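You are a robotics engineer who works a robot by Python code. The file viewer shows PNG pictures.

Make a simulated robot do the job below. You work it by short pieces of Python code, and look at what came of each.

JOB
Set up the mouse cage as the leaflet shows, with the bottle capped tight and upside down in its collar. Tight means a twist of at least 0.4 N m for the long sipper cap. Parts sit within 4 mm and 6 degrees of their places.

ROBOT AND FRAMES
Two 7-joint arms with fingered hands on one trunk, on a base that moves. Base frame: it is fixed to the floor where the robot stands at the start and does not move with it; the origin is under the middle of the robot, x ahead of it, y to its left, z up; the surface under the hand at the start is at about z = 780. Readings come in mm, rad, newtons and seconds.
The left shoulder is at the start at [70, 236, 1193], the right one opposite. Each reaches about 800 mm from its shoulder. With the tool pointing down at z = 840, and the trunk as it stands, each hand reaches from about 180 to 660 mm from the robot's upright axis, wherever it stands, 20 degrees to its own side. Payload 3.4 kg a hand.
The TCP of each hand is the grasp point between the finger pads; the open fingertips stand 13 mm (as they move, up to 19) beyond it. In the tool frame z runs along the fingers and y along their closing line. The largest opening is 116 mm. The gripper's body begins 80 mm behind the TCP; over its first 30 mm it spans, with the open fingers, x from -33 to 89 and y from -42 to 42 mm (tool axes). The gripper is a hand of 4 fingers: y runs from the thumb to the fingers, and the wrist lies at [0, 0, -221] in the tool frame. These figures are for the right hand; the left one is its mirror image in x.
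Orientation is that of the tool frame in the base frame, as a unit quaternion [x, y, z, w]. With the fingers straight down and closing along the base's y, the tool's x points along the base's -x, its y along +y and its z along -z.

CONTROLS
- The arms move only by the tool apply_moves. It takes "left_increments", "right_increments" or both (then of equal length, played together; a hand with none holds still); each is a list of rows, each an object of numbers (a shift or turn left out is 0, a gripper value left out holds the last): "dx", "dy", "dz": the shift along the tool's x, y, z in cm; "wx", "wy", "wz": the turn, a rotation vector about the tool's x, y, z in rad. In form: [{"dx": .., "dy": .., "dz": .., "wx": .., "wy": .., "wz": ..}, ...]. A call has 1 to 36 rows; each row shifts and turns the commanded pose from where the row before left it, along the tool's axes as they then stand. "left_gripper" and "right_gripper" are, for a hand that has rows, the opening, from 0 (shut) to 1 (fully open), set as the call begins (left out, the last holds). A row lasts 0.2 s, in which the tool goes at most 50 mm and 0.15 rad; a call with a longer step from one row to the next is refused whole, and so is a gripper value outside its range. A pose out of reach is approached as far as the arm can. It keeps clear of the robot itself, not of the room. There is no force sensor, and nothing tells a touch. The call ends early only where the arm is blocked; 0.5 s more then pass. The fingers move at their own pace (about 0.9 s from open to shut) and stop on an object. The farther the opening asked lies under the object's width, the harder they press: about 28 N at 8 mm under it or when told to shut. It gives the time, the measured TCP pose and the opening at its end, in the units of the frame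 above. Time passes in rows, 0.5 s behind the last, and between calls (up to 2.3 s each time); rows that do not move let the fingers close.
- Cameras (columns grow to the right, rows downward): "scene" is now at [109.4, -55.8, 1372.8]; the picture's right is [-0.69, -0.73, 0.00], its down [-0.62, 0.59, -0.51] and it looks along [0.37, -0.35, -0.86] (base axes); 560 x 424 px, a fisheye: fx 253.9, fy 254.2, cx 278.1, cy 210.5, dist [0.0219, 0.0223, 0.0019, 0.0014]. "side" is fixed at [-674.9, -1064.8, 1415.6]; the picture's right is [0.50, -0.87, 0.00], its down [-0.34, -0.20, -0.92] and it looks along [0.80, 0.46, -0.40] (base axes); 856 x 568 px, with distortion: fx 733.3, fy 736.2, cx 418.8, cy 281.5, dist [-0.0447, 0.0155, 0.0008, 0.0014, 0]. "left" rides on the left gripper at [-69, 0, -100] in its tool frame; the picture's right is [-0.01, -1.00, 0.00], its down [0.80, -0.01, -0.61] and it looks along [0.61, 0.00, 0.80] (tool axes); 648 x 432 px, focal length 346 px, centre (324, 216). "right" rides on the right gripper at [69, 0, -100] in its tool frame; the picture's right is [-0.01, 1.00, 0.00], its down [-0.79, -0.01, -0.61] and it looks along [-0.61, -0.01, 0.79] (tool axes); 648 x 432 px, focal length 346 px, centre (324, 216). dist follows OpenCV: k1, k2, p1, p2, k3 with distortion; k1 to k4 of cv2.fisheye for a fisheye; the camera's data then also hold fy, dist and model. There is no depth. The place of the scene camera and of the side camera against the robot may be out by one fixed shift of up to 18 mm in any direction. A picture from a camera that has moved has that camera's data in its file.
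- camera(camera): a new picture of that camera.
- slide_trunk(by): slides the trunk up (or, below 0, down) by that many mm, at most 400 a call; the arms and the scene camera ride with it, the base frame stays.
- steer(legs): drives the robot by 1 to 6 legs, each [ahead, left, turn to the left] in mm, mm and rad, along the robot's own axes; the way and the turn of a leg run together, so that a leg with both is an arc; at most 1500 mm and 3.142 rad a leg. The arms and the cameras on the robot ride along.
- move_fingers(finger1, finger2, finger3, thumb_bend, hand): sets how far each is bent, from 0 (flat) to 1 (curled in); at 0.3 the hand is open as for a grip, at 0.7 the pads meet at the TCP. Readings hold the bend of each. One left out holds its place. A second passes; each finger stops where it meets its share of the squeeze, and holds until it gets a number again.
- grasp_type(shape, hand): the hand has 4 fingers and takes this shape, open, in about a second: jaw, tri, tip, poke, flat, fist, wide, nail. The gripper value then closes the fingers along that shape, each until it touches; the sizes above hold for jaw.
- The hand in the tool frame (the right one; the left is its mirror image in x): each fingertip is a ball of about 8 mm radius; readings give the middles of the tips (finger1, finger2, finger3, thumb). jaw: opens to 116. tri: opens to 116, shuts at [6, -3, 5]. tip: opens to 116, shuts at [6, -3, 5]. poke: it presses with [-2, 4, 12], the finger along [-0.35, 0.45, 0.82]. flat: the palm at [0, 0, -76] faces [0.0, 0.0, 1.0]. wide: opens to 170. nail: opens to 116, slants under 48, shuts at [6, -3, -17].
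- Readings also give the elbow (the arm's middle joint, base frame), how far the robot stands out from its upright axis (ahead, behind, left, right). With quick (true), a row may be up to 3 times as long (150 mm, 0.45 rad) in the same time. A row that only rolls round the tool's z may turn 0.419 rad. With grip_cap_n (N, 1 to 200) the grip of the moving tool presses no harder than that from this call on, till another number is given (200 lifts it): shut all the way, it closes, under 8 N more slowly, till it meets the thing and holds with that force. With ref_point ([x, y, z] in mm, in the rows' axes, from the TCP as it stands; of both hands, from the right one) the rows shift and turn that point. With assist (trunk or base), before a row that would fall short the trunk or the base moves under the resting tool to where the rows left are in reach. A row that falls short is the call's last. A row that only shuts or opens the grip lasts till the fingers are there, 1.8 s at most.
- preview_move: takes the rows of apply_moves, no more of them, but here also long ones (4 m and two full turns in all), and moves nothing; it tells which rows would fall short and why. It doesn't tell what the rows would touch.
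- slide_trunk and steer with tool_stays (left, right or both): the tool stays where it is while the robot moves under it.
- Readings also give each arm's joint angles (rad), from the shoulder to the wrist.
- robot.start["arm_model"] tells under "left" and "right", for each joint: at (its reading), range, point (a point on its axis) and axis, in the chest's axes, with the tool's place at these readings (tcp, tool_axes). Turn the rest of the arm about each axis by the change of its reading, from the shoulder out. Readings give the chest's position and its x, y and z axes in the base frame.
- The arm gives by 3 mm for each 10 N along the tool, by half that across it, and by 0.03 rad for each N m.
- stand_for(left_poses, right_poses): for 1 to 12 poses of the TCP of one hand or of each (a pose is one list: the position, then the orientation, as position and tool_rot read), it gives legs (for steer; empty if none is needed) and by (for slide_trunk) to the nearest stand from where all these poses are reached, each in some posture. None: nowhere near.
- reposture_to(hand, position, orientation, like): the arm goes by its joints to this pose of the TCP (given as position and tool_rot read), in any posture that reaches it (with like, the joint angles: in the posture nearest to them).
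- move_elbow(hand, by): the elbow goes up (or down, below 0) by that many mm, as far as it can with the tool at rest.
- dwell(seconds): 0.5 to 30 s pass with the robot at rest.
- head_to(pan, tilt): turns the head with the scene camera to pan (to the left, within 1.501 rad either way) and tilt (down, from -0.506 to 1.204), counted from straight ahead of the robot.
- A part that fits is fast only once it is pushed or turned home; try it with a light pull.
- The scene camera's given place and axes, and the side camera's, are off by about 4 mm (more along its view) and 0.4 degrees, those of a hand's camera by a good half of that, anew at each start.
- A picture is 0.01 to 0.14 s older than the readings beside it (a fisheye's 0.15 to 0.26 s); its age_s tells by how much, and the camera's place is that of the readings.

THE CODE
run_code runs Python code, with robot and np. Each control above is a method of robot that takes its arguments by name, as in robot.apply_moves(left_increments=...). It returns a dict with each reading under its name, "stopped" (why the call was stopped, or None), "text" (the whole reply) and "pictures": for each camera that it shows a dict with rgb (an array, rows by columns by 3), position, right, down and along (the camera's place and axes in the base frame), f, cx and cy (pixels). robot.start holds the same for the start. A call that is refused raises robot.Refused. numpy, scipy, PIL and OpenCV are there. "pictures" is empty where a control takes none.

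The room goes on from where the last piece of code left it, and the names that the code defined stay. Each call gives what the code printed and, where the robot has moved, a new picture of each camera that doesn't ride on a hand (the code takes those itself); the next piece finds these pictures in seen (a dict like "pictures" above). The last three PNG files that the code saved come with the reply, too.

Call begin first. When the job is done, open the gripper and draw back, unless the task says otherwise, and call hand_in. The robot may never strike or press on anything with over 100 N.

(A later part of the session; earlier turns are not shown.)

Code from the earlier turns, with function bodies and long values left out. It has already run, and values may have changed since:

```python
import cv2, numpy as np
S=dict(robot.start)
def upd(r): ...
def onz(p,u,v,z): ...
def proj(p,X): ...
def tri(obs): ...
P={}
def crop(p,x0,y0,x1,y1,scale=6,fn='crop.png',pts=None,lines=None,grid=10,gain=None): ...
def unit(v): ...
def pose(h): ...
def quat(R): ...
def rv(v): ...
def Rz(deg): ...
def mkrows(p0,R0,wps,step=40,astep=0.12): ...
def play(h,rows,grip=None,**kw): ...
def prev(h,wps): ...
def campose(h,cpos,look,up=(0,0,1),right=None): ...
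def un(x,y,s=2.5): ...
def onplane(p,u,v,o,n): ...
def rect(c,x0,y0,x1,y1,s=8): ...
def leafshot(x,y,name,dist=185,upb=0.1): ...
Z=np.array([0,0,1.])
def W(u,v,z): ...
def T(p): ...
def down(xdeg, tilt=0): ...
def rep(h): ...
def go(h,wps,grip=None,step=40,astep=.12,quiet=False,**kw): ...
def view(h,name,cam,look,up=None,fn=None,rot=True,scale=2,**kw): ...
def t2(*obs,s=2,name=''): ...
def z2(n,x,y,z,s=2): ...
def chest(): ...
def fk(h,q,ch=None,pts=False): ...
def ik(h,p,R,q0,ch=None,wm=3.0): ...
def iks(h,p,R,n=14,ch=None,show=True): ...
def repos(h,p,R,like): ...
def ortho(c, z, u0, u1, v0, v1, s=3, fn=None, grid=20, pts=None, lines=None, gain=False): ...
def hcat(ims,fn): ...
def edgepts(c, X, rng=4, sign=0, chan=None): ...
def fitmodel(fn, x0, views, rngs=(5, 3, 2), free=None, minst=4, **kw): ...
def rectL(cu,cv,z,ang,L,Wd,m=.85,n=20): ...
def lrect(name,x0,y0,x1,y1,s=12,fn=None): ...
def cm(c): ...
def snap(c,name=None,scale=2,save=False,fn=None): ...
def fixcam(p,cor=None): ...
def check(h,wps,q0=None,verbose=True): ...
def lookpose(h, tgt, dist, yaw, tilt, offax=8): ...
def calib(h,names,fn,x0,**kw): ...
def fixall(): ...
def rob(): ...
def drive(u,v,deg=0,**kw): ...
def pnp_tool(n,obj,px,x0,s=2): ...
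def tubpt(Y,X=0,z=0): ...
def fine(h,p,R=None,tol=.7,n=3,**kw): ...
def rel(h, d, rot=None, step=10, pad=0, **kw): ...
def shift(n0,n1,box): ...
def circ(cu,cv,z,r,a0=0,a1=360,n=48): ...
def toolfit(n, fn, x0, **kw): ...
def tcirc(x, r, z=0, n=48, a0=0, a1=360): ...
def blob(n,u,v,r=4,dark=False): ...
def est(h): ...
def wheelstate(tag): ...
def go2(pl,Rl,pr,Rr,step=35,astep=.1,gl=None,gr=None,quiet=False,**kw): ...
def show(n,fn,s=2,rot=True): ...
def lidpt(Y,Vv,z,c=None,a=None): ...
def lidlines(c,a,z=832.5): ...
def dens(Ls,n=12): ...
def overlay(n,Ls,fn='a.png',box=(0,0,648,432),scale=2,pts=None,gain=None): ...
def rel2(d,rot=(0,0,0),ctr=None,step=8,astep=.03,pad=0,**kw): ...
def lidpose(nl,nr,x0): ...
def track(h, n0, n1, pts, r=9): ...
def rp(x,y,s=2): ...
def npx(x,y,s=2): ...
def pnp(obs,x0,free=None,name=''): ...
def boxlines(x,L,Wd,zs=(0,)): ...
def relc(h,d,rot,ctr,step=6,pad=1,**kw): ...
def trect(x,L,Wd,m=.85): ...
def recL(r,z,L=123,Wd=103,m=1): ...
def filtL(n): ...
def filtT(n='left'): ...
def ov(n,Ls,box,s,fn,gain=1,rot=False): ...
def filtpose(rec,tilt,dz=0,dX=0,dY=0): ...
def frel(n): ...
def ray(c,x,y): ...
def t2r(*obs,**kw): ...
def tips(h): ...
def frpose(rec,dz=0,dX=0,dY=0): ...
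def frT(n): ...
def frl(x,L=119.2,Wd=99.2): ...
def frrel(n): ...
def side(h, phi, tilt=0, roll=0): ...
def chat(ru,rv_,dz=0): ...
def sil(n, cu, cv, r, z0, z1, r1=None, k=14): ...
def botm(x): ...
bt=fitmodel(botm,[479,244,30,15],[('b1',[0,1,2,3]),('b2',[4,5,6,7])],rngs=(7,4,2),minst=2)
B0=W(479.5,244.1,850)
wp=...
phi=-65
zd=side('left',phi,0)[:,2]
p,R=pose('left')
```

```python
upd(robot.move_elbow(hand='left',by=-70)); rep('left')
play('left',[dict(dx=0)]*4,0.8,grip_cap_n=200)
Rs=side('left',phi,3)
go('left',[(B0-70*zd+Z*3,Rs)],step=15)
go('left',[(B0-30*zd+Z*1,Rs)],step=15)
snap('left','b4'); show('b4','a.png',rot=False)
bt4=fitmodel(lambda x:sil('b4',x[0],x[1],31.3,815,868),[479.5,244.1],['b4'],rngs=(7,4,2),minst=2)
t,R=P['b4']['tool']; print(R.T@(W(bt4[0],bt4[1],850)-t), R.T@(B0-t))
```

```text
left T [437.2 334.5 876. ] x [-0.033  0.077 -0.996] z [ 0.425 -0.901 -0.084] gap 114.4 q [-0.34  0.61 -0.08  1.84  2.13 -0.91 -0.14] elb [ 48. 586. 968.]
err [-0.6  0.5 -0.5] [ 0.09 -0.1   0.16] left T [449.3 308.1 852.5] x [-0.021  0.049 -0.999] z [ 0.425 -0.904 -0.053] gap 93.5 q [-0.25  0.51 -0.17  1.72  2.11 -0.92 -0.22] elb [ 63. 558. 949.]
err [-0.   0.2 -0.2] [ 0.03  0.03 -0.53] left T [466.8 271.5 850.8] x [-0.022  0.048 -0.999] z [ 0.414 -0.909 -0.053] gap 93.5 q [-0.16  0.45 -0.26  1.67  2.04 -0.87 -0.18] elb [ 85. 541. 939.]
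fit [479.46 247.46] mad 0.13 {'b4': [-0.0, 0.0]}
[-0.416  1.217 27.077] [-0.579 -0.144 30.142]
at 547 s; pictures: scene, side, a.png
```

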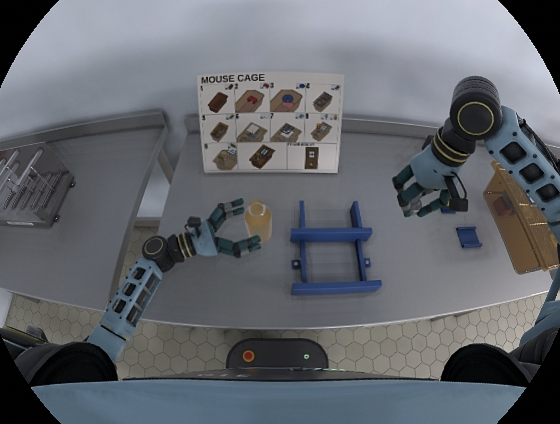

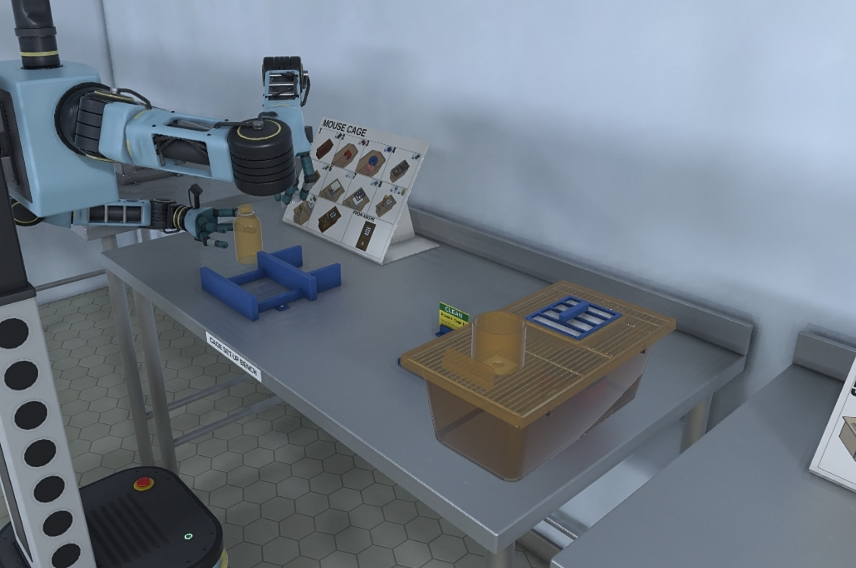

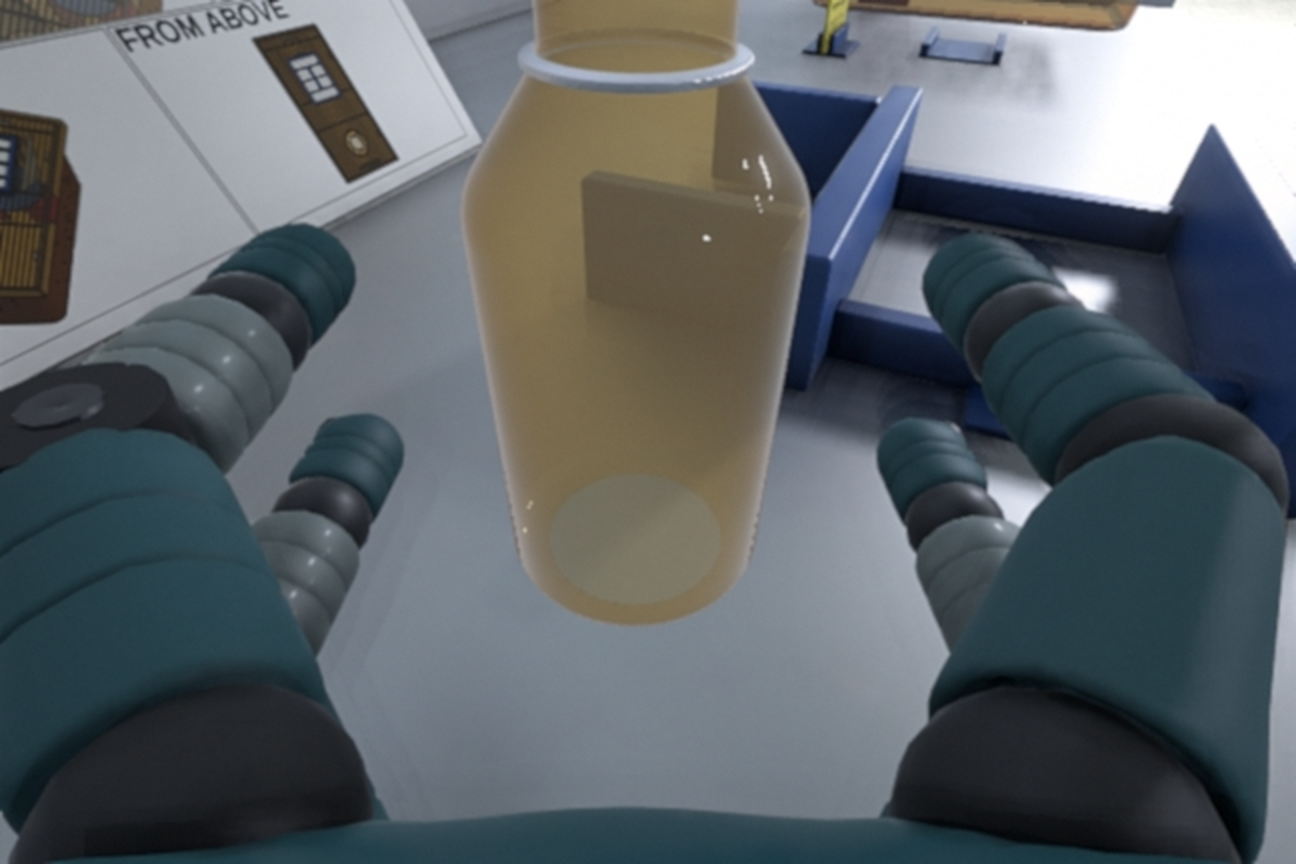

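```python
go('left',[(B0-2.5*zd,Rs)],step=8)
snap('left','b5'); t,R=P['b5']['tool']; print(R.T@(B0-t))
play('left',[dict(dx=0)]*7,0.42,grip_cap_n=7); rep('left'); print(S['left_fingertips'])
play('left',[dict(dx=0)]*4,0.42,grip_cap_n=18); rep('left'); print(S['left_fingertips'])
snap('left','b6'); show('b5','a.png',rot=False); show('b6','b.png',rot=False)
```

```text
err [-0.7 -0.4  1.3] [0.07 0.09 0.1 ] left T [477.8 246.  851.3] x [-0.024  0.049 -0.999] z [ 0.424 -0.904 -0.054] gap 93.5 q [-0.1   0.41 -0.31  1.65  1.99 -0.82 -0.16] elb [ 97. 530. 933.]
[0.174 0.412 1.538]
left T [477.8 246.  851.6] x [-0.022  0.048 -0.999] z [ 0.424 -0.904 -0.053] gap 57.2 q [-0.1   0.41 -0.31  1.65  1.99 -0.82 -0.16] elb [ 97. 530. 933.]
[[-19.3, 36.4, 4.3], [19.3, 36.0, 4.6], [19.5, -37.1, 6.2], [-18.1, -37.5, 4.7]]
left T [477.7 245.9 851.6] x [-0.023  0.047 -0.999] z [ 0.425 -0.903 -0.052] gap 55.6 q [-0.1   0.41 -0.31  1.65  1.99 -0.82 -0.16] elb [ 97. 529. 934.]
[[-18.4, 36.0, 5.0], [19.3, 36.0, 4.6], [18.5, -35.4, 3.8], [-18.0, -34.8, 4.5]]
at 552 s; pictures: scene, side, a.png, b.png
```

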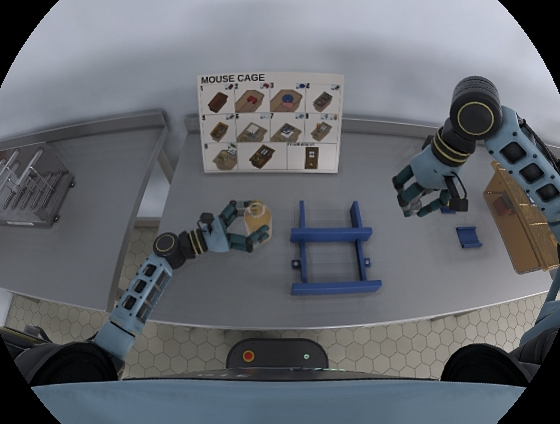

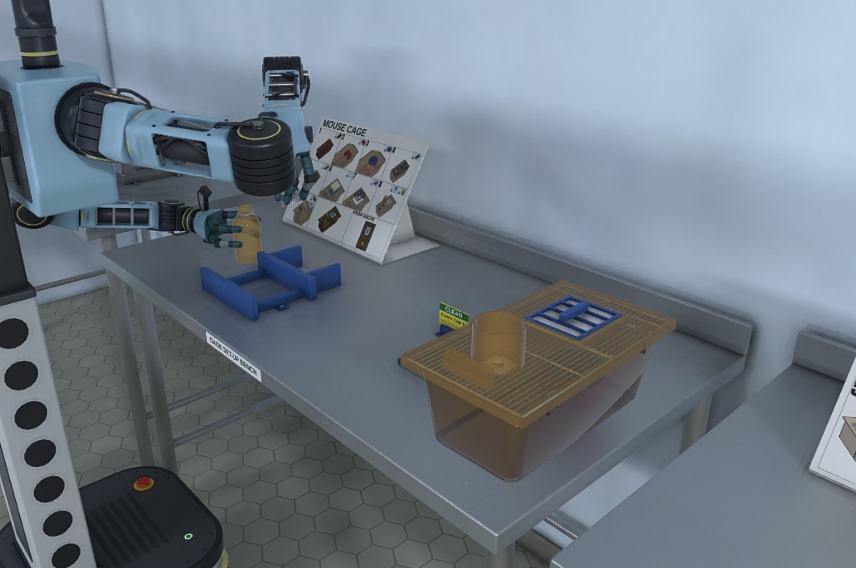

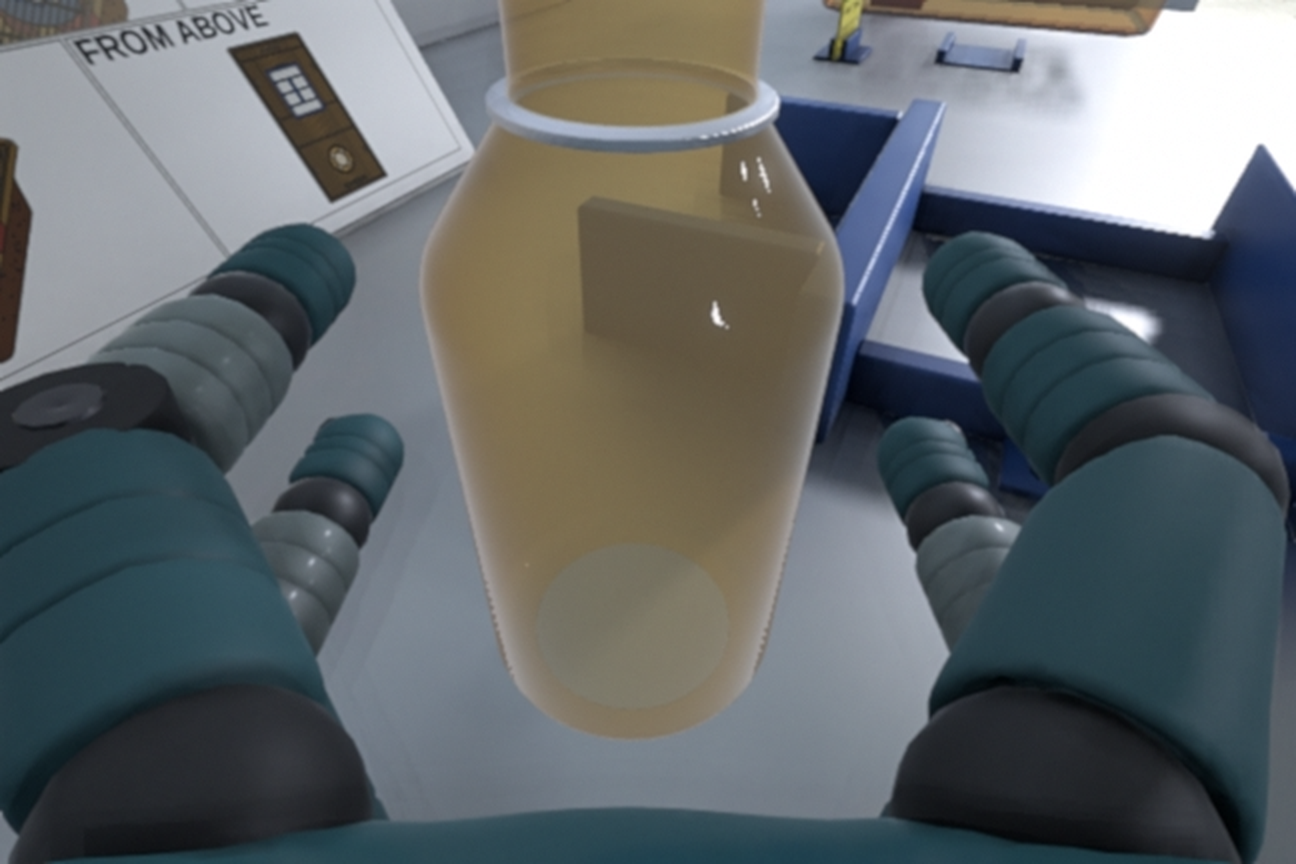

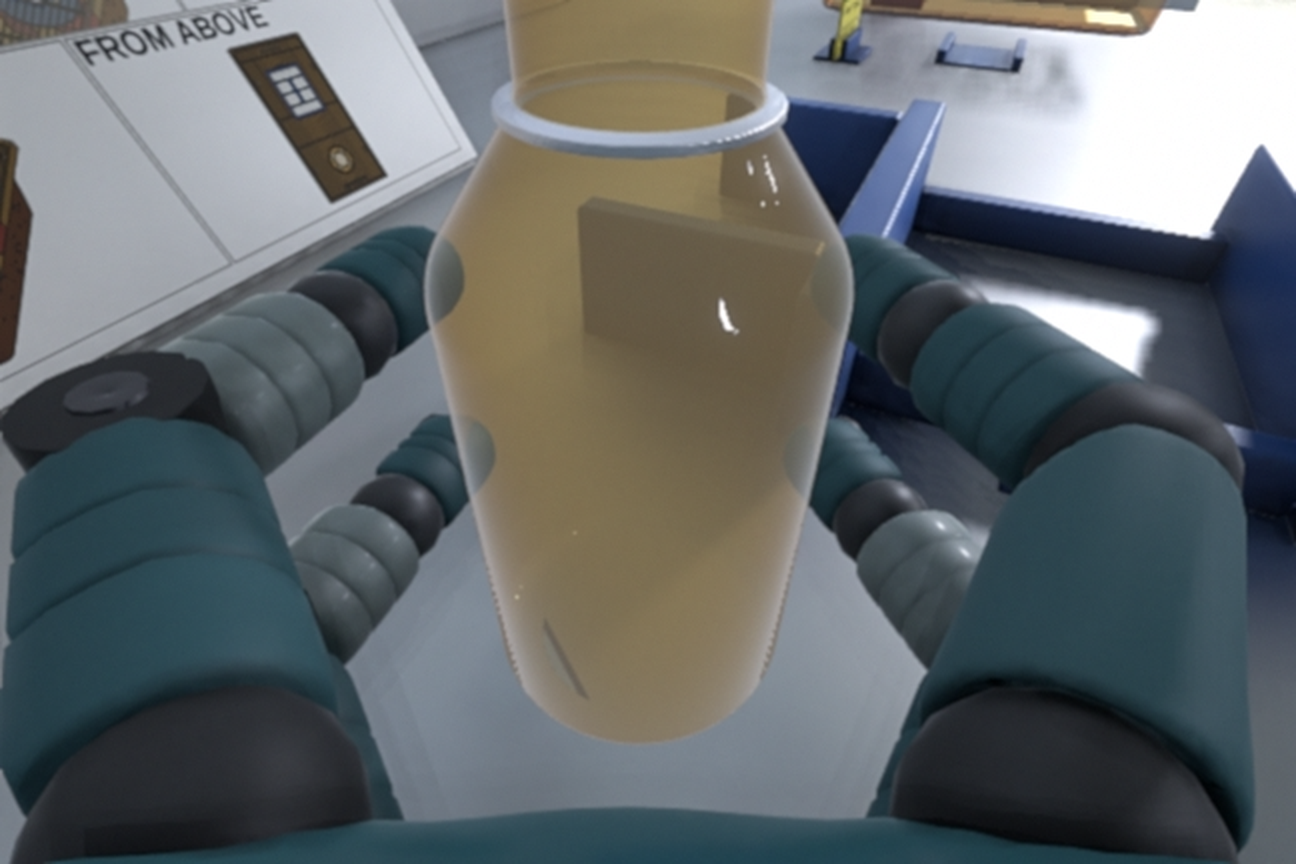

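```python
play('left',[dict(dx=0)]*4,0.38,grip_cap_n=200); rep('left'); print(S['left_fingertips']); snap('left','b7')
wp=[(W(450,100,1030),down(190)),(W(479,243.5,1010),down(200)),(W(479,243.5,965),down(200))]
print(check('right',wp)); go('right',wp,step=30)
snap('right','k0'); show('k0','a.png'); show('b7','b.png',rot=False)
```

```text
left T [477.7 245.9 851.6] x [-0.023  0.047 -0.999] z [ 0.425 -0.903 -0.052] gap 54.6 q [-0.1   0.41 -0.31  1.65  1.99 -0.82 -0.16] elb [100. 527. 933.]
[[-18.4, 36.0, 5.0], [19.3, 36.0, 4.6], [18.1, -35.3, 3.3], [-18.0, -34.8, 4.5]]
  chk [ 450.  100. 1030.] [ 1.88  0.64 -1.72  1.91  1.82 -1.53 -0.49] m 0.48 e 0.0
  chk [ 479.  244. 1010.] [ 1.77  0.11 -1.68  1.42  1.78 -1.52 -0.62] m 0.49 e 0.0
  chk [479. 244. 965.] [ 1.66  0.11 -1.69  1.43  1.68 -1.48 -0.61] m 0.51 e 0.0
(np.float64(0.43503473707658014), np.float64(0.021413107972247436))
err [ 0.6 -0.5 -1.2] [-0.07 -0.15 -0.18] right T [479.6 243.  963.8] x [-0.941 -0.339 -0.002] z [ 0.003 -0.001 -1.   ] gap 18.8 q [ 1.47  0.11 -1.48  1.44  1.46 -1.64 -0.59] elb [ 374.  -47. 1171.]
at 557 s; pictures: scene, side, a.png, b.png
```

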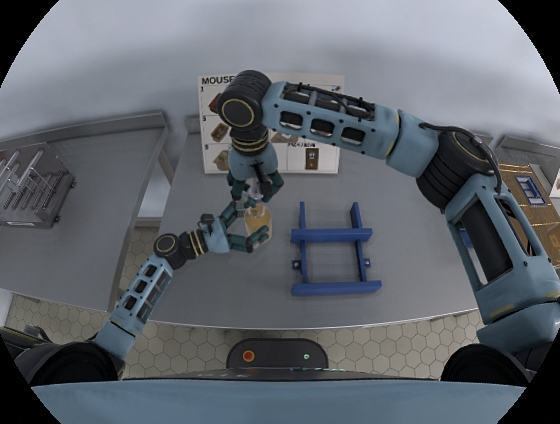

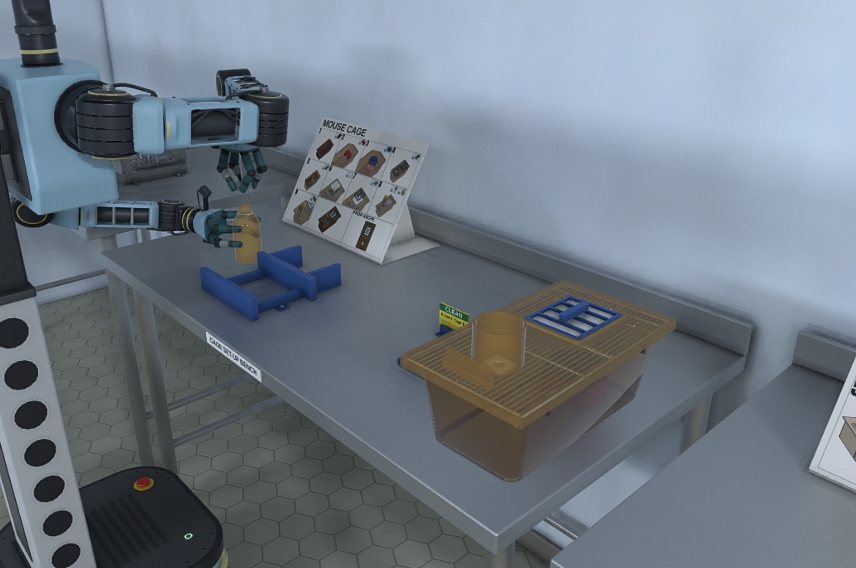

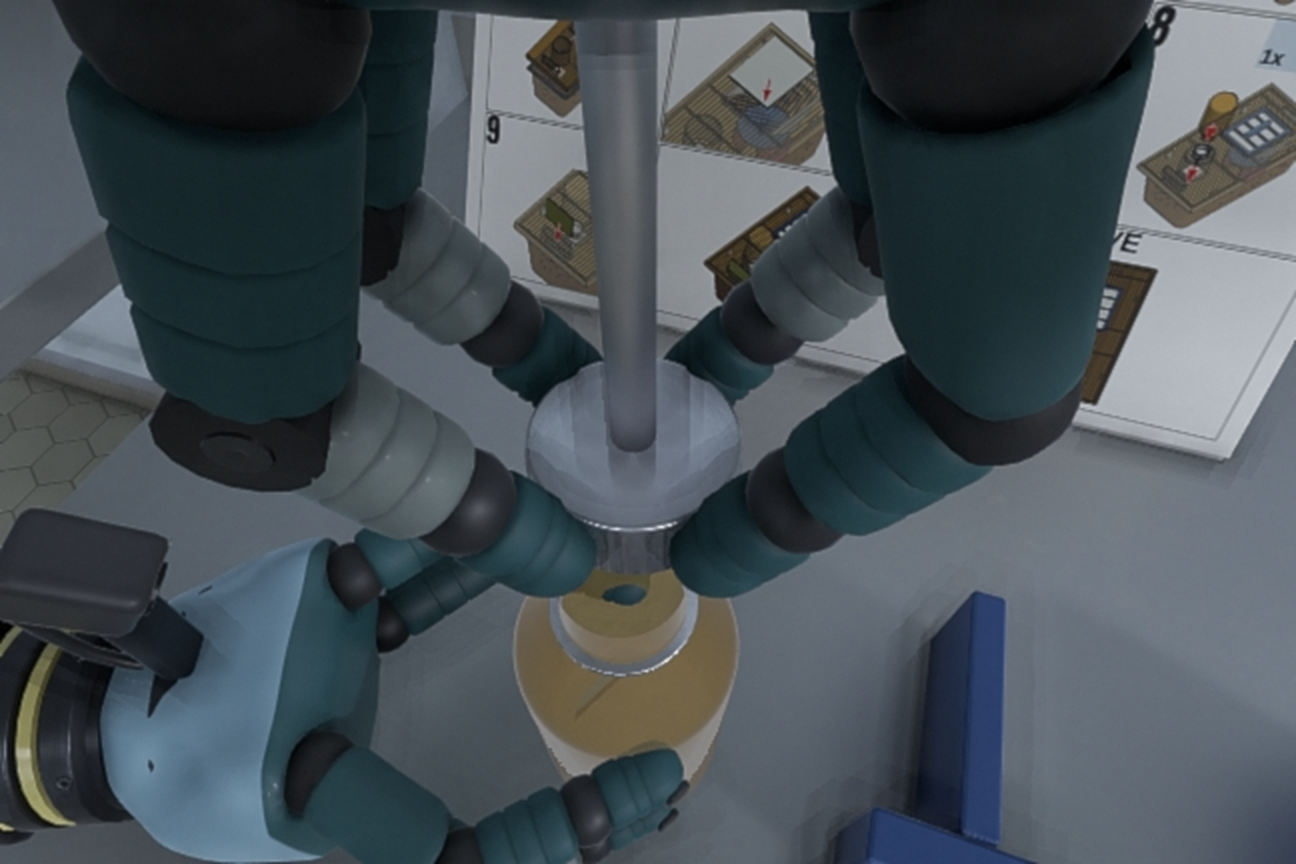

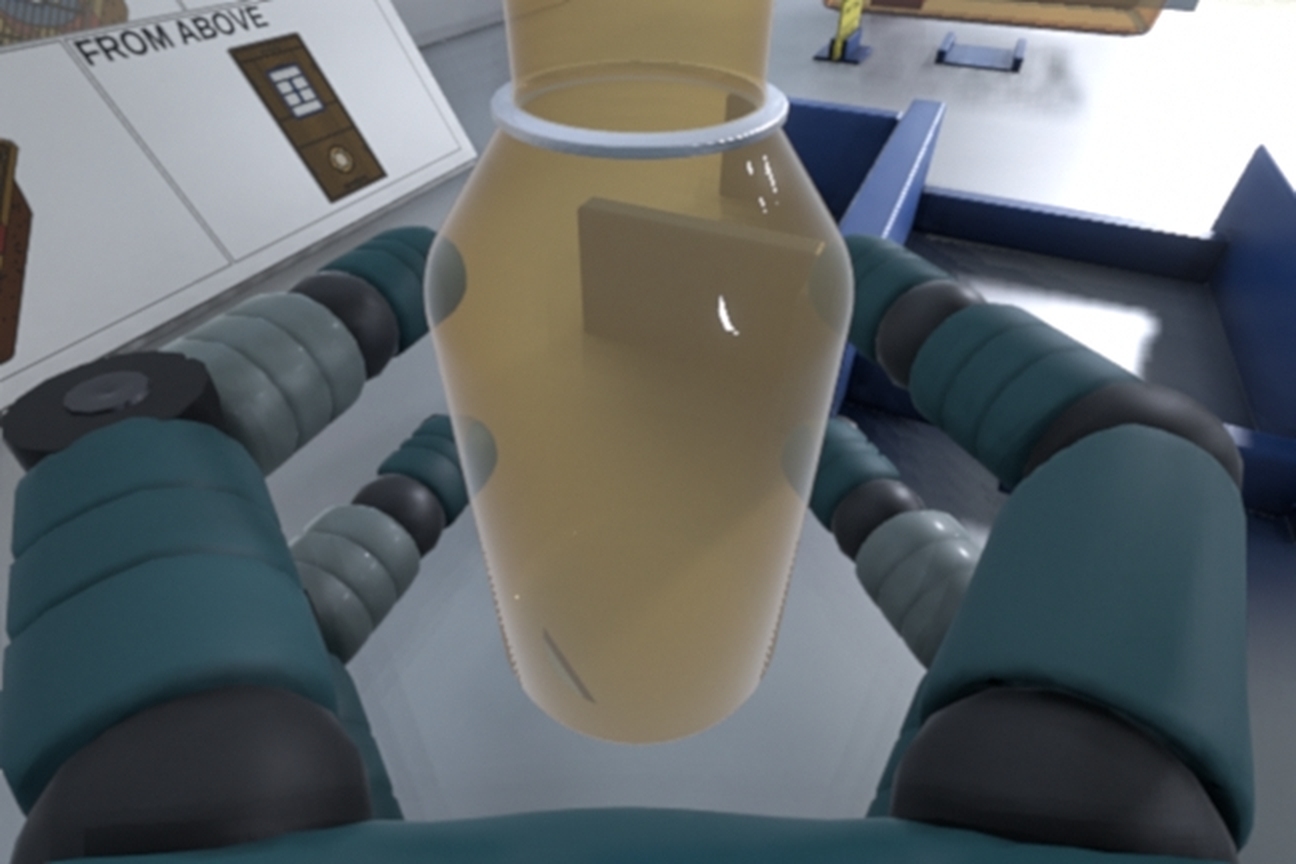

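```python
go('right',[(W(479,243.5,968),down(260)),(W(479,243.5,968),down(305))],astep=.14)
snap('right','k1'); show('k1','a.png'); print(S["right joints allow a turn about the tool's z of"])
def arcto(n,cu,cv,z,r,half=75):
    o=T(np.array(P[n]['position'])); a=np.degrees(np.arctan2(o[1]-cv,o[0]-cu)); return circ(cu,cv,z,r,a-half,a+half,30)
def neckm(x): return [arcto('k0',x[0],x[1],x[2],x[3],80),arcto('k1',x[0],x[1],x[2],x[3],80)]
for n,f in(('k0','b.png'),('k1','c.png')):
    ov(n,[circ(479,244.5,896.6,18.7),circ(479,244.5,912.5,15.9)],(270,70,400,180),8,f,gain=1)
```

```text
err [0.7 0.6 0.8] [-0.33 -0.25  0.01] right T [479.7 244.1 968.8] x [ 0.574 -0.819  0.007] z [ 0.004 -0.006 -1.   ] gap 18.8 q [ 1.52  0.11 -1.5   1.44  1.5  -1.62 -2.43] elb [ 376.  -44. 1177.]
[5.411, -0.524]
at 561 s; pictures: scene, side, a.png, b.png, c.png
```

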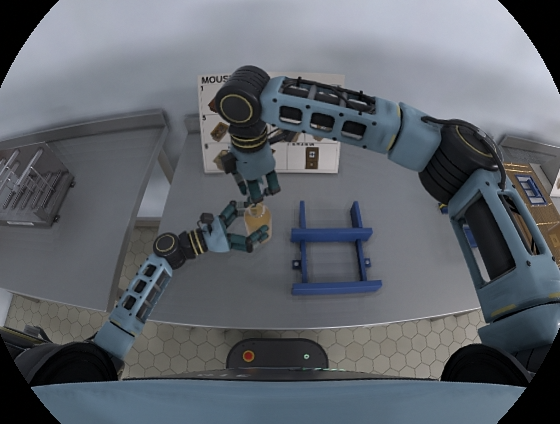

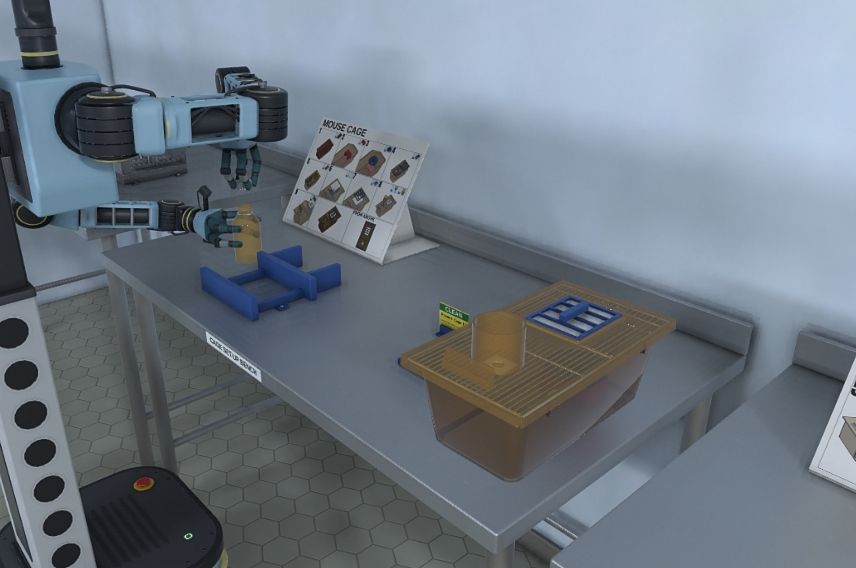

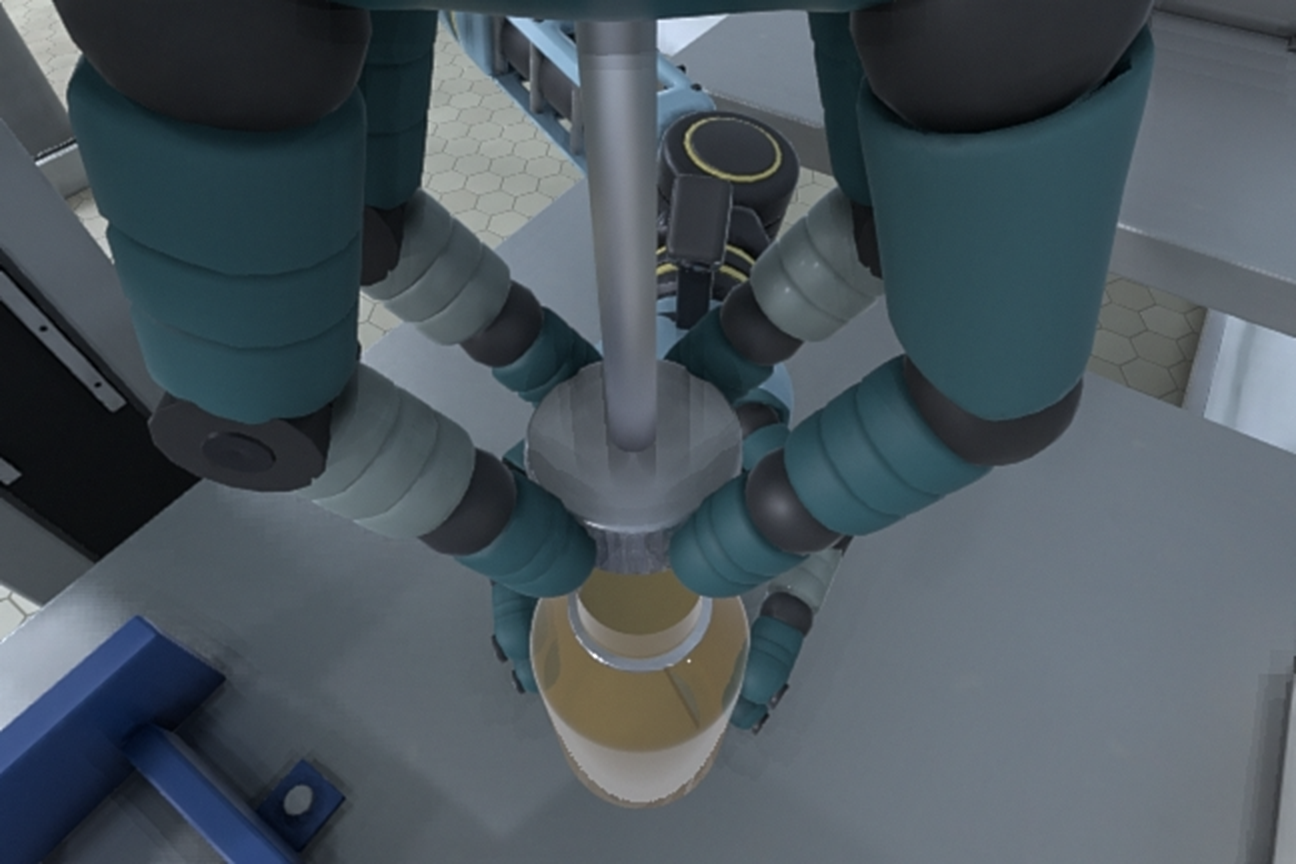

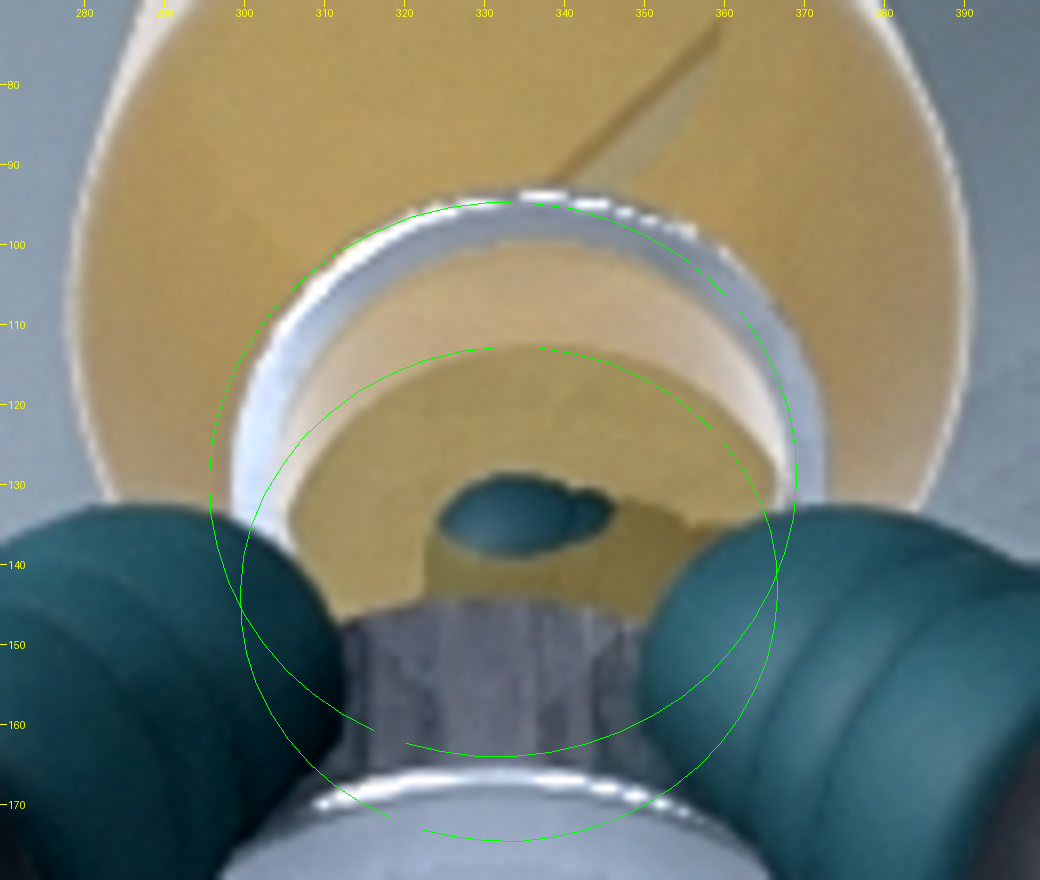

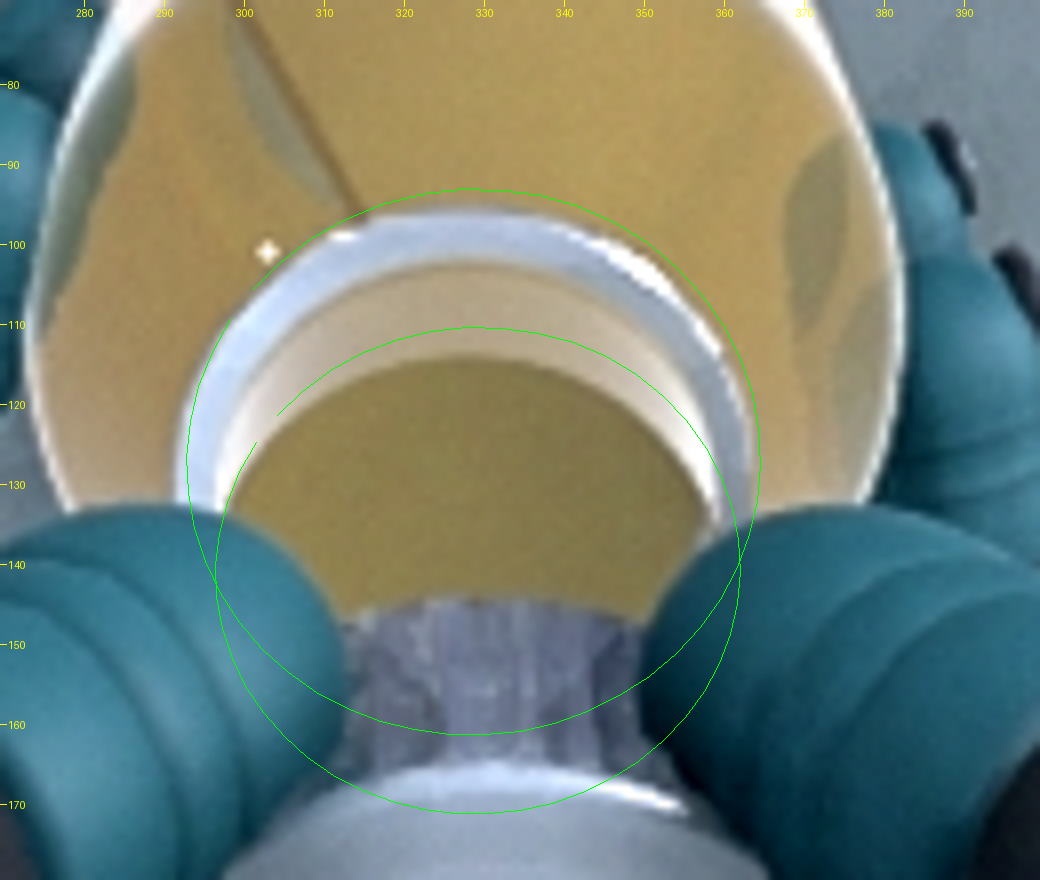

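```python
def neckm(x): return [arcto('k0',x[0],x[1],x[2],x[3],78),arcto('k1',x[0],x[1],x[2],x[3],78)]
ring=fitmodel(neckm,[478.2,246,896.6,18.9],[('k0',[0]),('k1',[1])],rngs=(2.5,2,1.5))
rim=fitmodel(neckm,[ring[0],ring[1],912,15.5],[('k0',[0]),('k1',[1])],rngs=(3,2,1.5),minst=2)
def capm(x):
    R=rv(np.radians([x[3],x[4],0])); c=np.array(x[:3])
    Ls=[circ(0,0,0,18.86,-22,22,14),circ(0,0,0,18.86,70,110,12),circ(0,0,0,18.86,-110,-70,12),circ(0,0,15,19.2,-18,18,12)]
    zz=np.linspace(-58,-25,14)
    Ls+= [np.c_[0*zz+.2,0*zz+s*x[5],zz] for s in(1,-1)]
    return [L@R.T+c for L in Ls]
for n in('c5','c6','k1'):
    cx=toolfit(n,capm,[0,-1,-1,0,0,4.],rngs=(4,3,2))
t,R=P['k1']['tool']; ov('k1',[T(L@R.T+t) for L in capm(cx)]+[circ(*ring),circ(*rim)],(240,70,420,432),3,'a.png',gain=1)
print(T(t),T(t+R@(cx[:3]+[0,0,15])))
```

```text
fit [478.33 246.17 895.92  19.11] mad 0.17 {'k0': [-0.0], 'k1': [0.0]}
fit [478.46 246.46 911.57  15.85] mad 0.16 {'k0': [-0.0], 'k1': [0.1]}
fit [ 1.02 -1.63 -1.28  0.04  0.52  3.98] mad 0.09 {'c5': [-0.0, 0.0, 0.0, -0.5, 0.0, 0.0]}
fit [-1.31 -0.73  0.56  0.6  -0.18  4.09] mad 0.1 {'c6': [0.0, -0.0, -0.1, 0.0, -0.0, 0.0]}
fit [ 0.18 -0.83 -3.1   0.21 -1.26  3.99] mad 0.17 {'k1': [-0.0, 0.0, 0.1, -0.0, 0.0, 0.0]}
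[479.165 243.822 968.264] [479.991 244.077 956.362]
at 561 s; pictures: a.png
```

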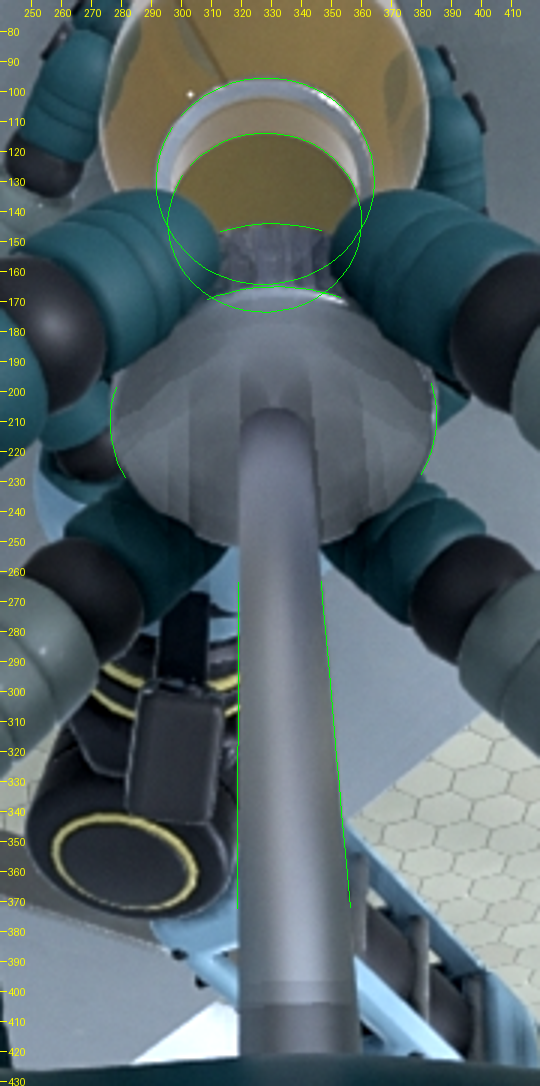

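```python
NK=np.array([478.4,246.3]); Rc=down(326)
def cappose(z,R=Rc): return W(NK[0],NK[1],z)-R@np.array([0,-.8,0]),R
go('right',[cappose(945)],step=15); go('right',[cappose(931)],step=6); fine('right',*cappose(930.5),n=2)
snap('right','k2'); t,R=P['k2']['tool']; print(T(t),T(t+R@np.array([0,-.8,13])),T(R[:,2]))
ov('k2',[circ(*ring),circ(*rim)],(250,70,410,200),7,'a.png',gain=1)
snap('left','b8'); show('b8','b.png',rot=False)
```

```text
err [-0.4  0.9 -0.3] [0.19 0.55 0.28] right T [477.6 246.5 944.7] x [ 0.832 -0.555 -0.01 ] z [-0.01   0.003 -1.   ] gap 18.8 q [ 1.49  0.11 -1.55  1.43  1.49 -1.57 -2.8 ] elb [ 377.  -42. 1166.]
err [ 0.8 -1.  -0.1] [-0.03 -0.23 -0.28] right T [478.8 244.6 930.9] x [ 0.826 -0.563  0.004] z [ 0.004 -0.001 -1.   ] gap 18.8 q [ 1.47  0.11 -1.57  1.44  1.46 -1.55 -2.78] elb [ 374.  -45. 1165.]
fine err [-0.5 -0.9  0.1] [ 0.03  0.23 -0.39]
[477.711 244.206 930.385] [478.096 244.86  917.383] [-0.005 -0.001 -1.   ]
at 565 s; pictures: scene, side, a.png, b.png
```

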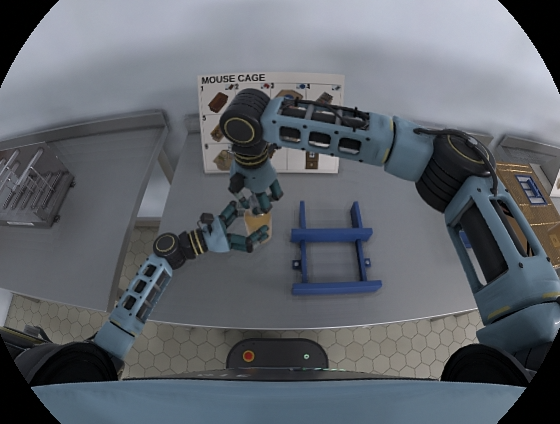

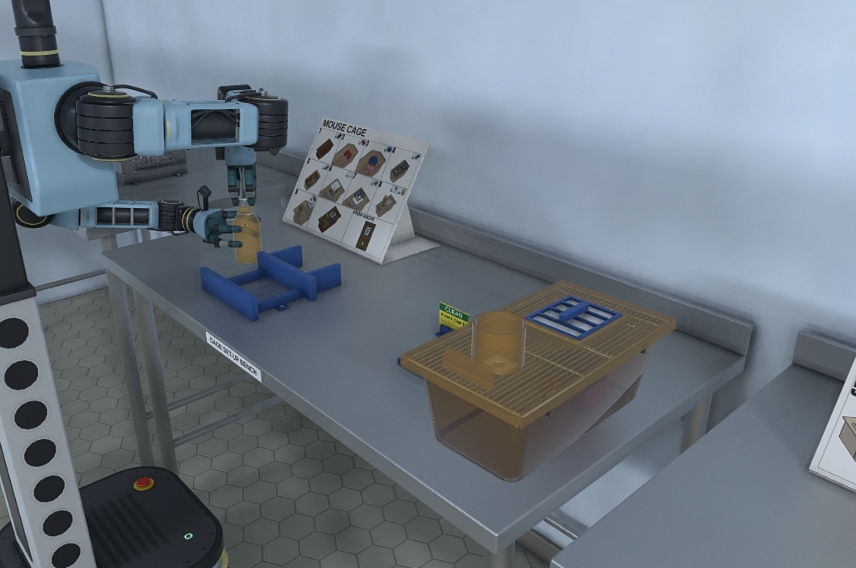

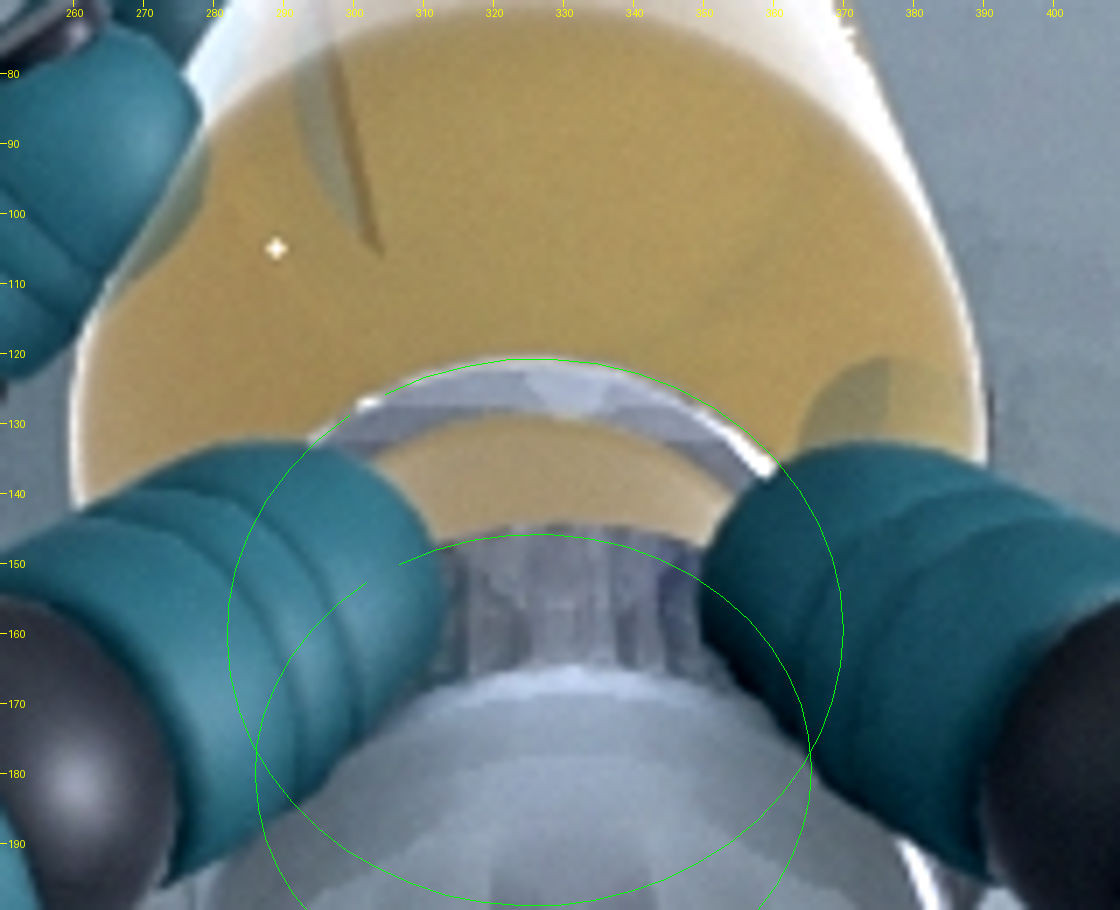

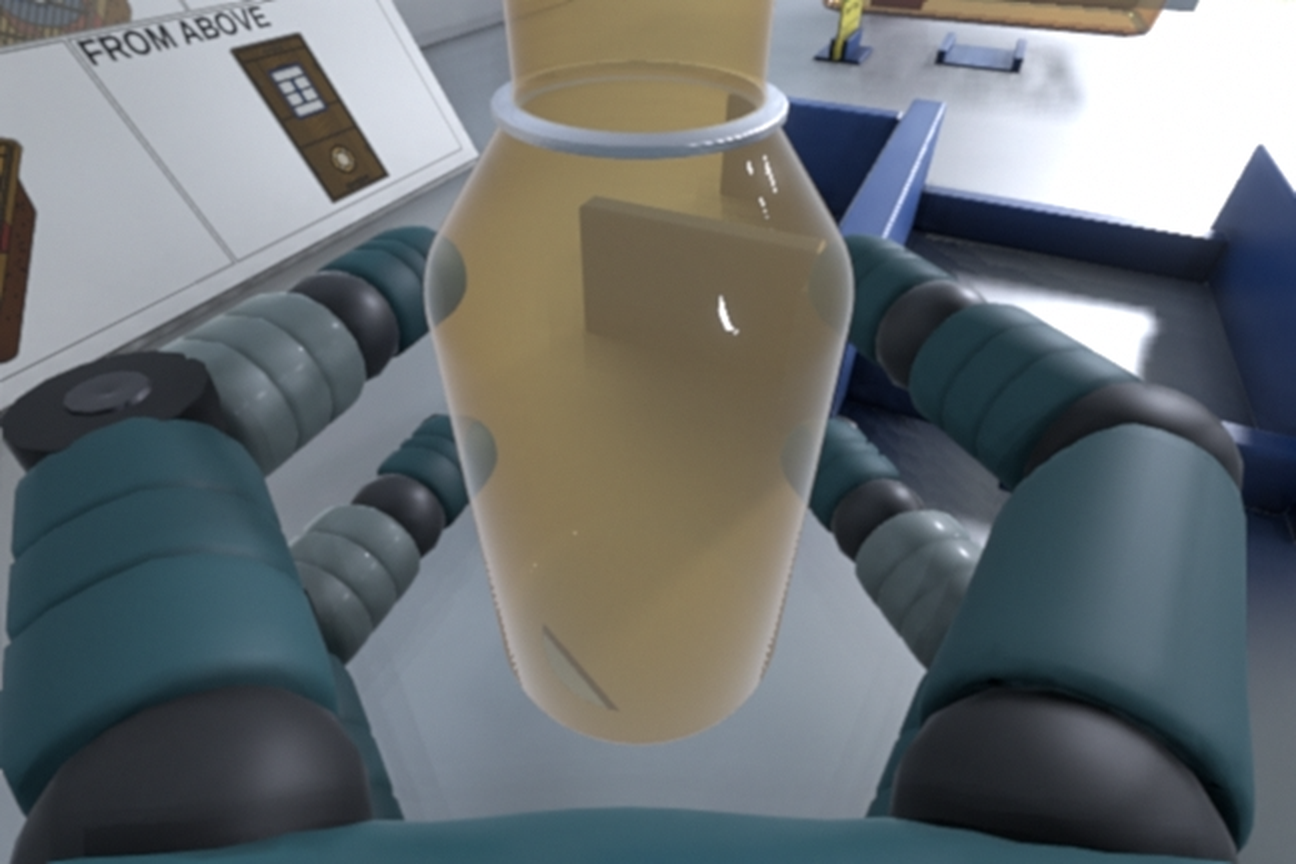

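```python
def capstate(n):
    t,R=P[n]['tool']
    try:
        r=fitmodel(lambda x:[arcto(n,x[0],x[1],895.9,19.1,38)],NK,[n],rngs=(3,2,1.5))
    except Exception as e: r=NK
    c=T(t+R@np.array([0,-.8,13])); print('   cap bottom',c.round(1),'minus ring',(c[:2]-r).round(1))
rel('right',(0.3,1.4,-2),step=2,pad=1); snap('right','k3'); capstate('k3')
for i in range(3):
    rel('right',(0,0,-2.5),step=2.5,pad=1); snap('right','k3'); capstate('k3')
ov('k3',[circ(*ring)],(250,70,410,260),5,'a.png',gain=1)
snap('left','b9'); show('b9','b.png',rot=False)
```

```text
rel [ 0.3  1.4 -2. ] -> [ 1.3  1.2 -1.7] at [478.8 245.9 928.9] rot [0. 0. 0.] gap 18.8
fit [477.89 246.79] mad 0.27 {'k3': [0.0]}
   cap bottom [478.8 246.3 915.3] minus ring [ 0.9 -0.5]
rel [ 0.   0.  -2.5] -> [ 0.   0.3 -2.3] at [478.8 246.2 926.6] rot [0. 0. 0.] gap 18.8
fit [479.11 246.66] mad 0.47 {'k3': [0.0]}
   cap bottom [479.8 247.1 912.6] minus ring [0.7 0.5]
rel [ 0.   0.  -2.5] -> [-0.4 -0.  -2.1] at [478.3 246.2 924.5] rot [ 0.02  0.11 -0.  ] gap 18.8
fit [478.35 246.22] mad 0.43 {'k3': [0.1]}
   cap bottom [479.4 246.7 910.9] minus ring [1.  0.4]
rel [ 0.   0.  -2.5] -> [-0.1  0.8  0. ] at [478.3 247.  924.5] rot [0.  0.  0.1] gap 18.8
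fit [478.04 247.17] mad 0.09 {'k3': [-0.0]}
   cap bottom [478.3 247.  910.4] minus ring [ 0.2 -0.2]
at 570 s; pictures: scene, side, a.png, b.png
```

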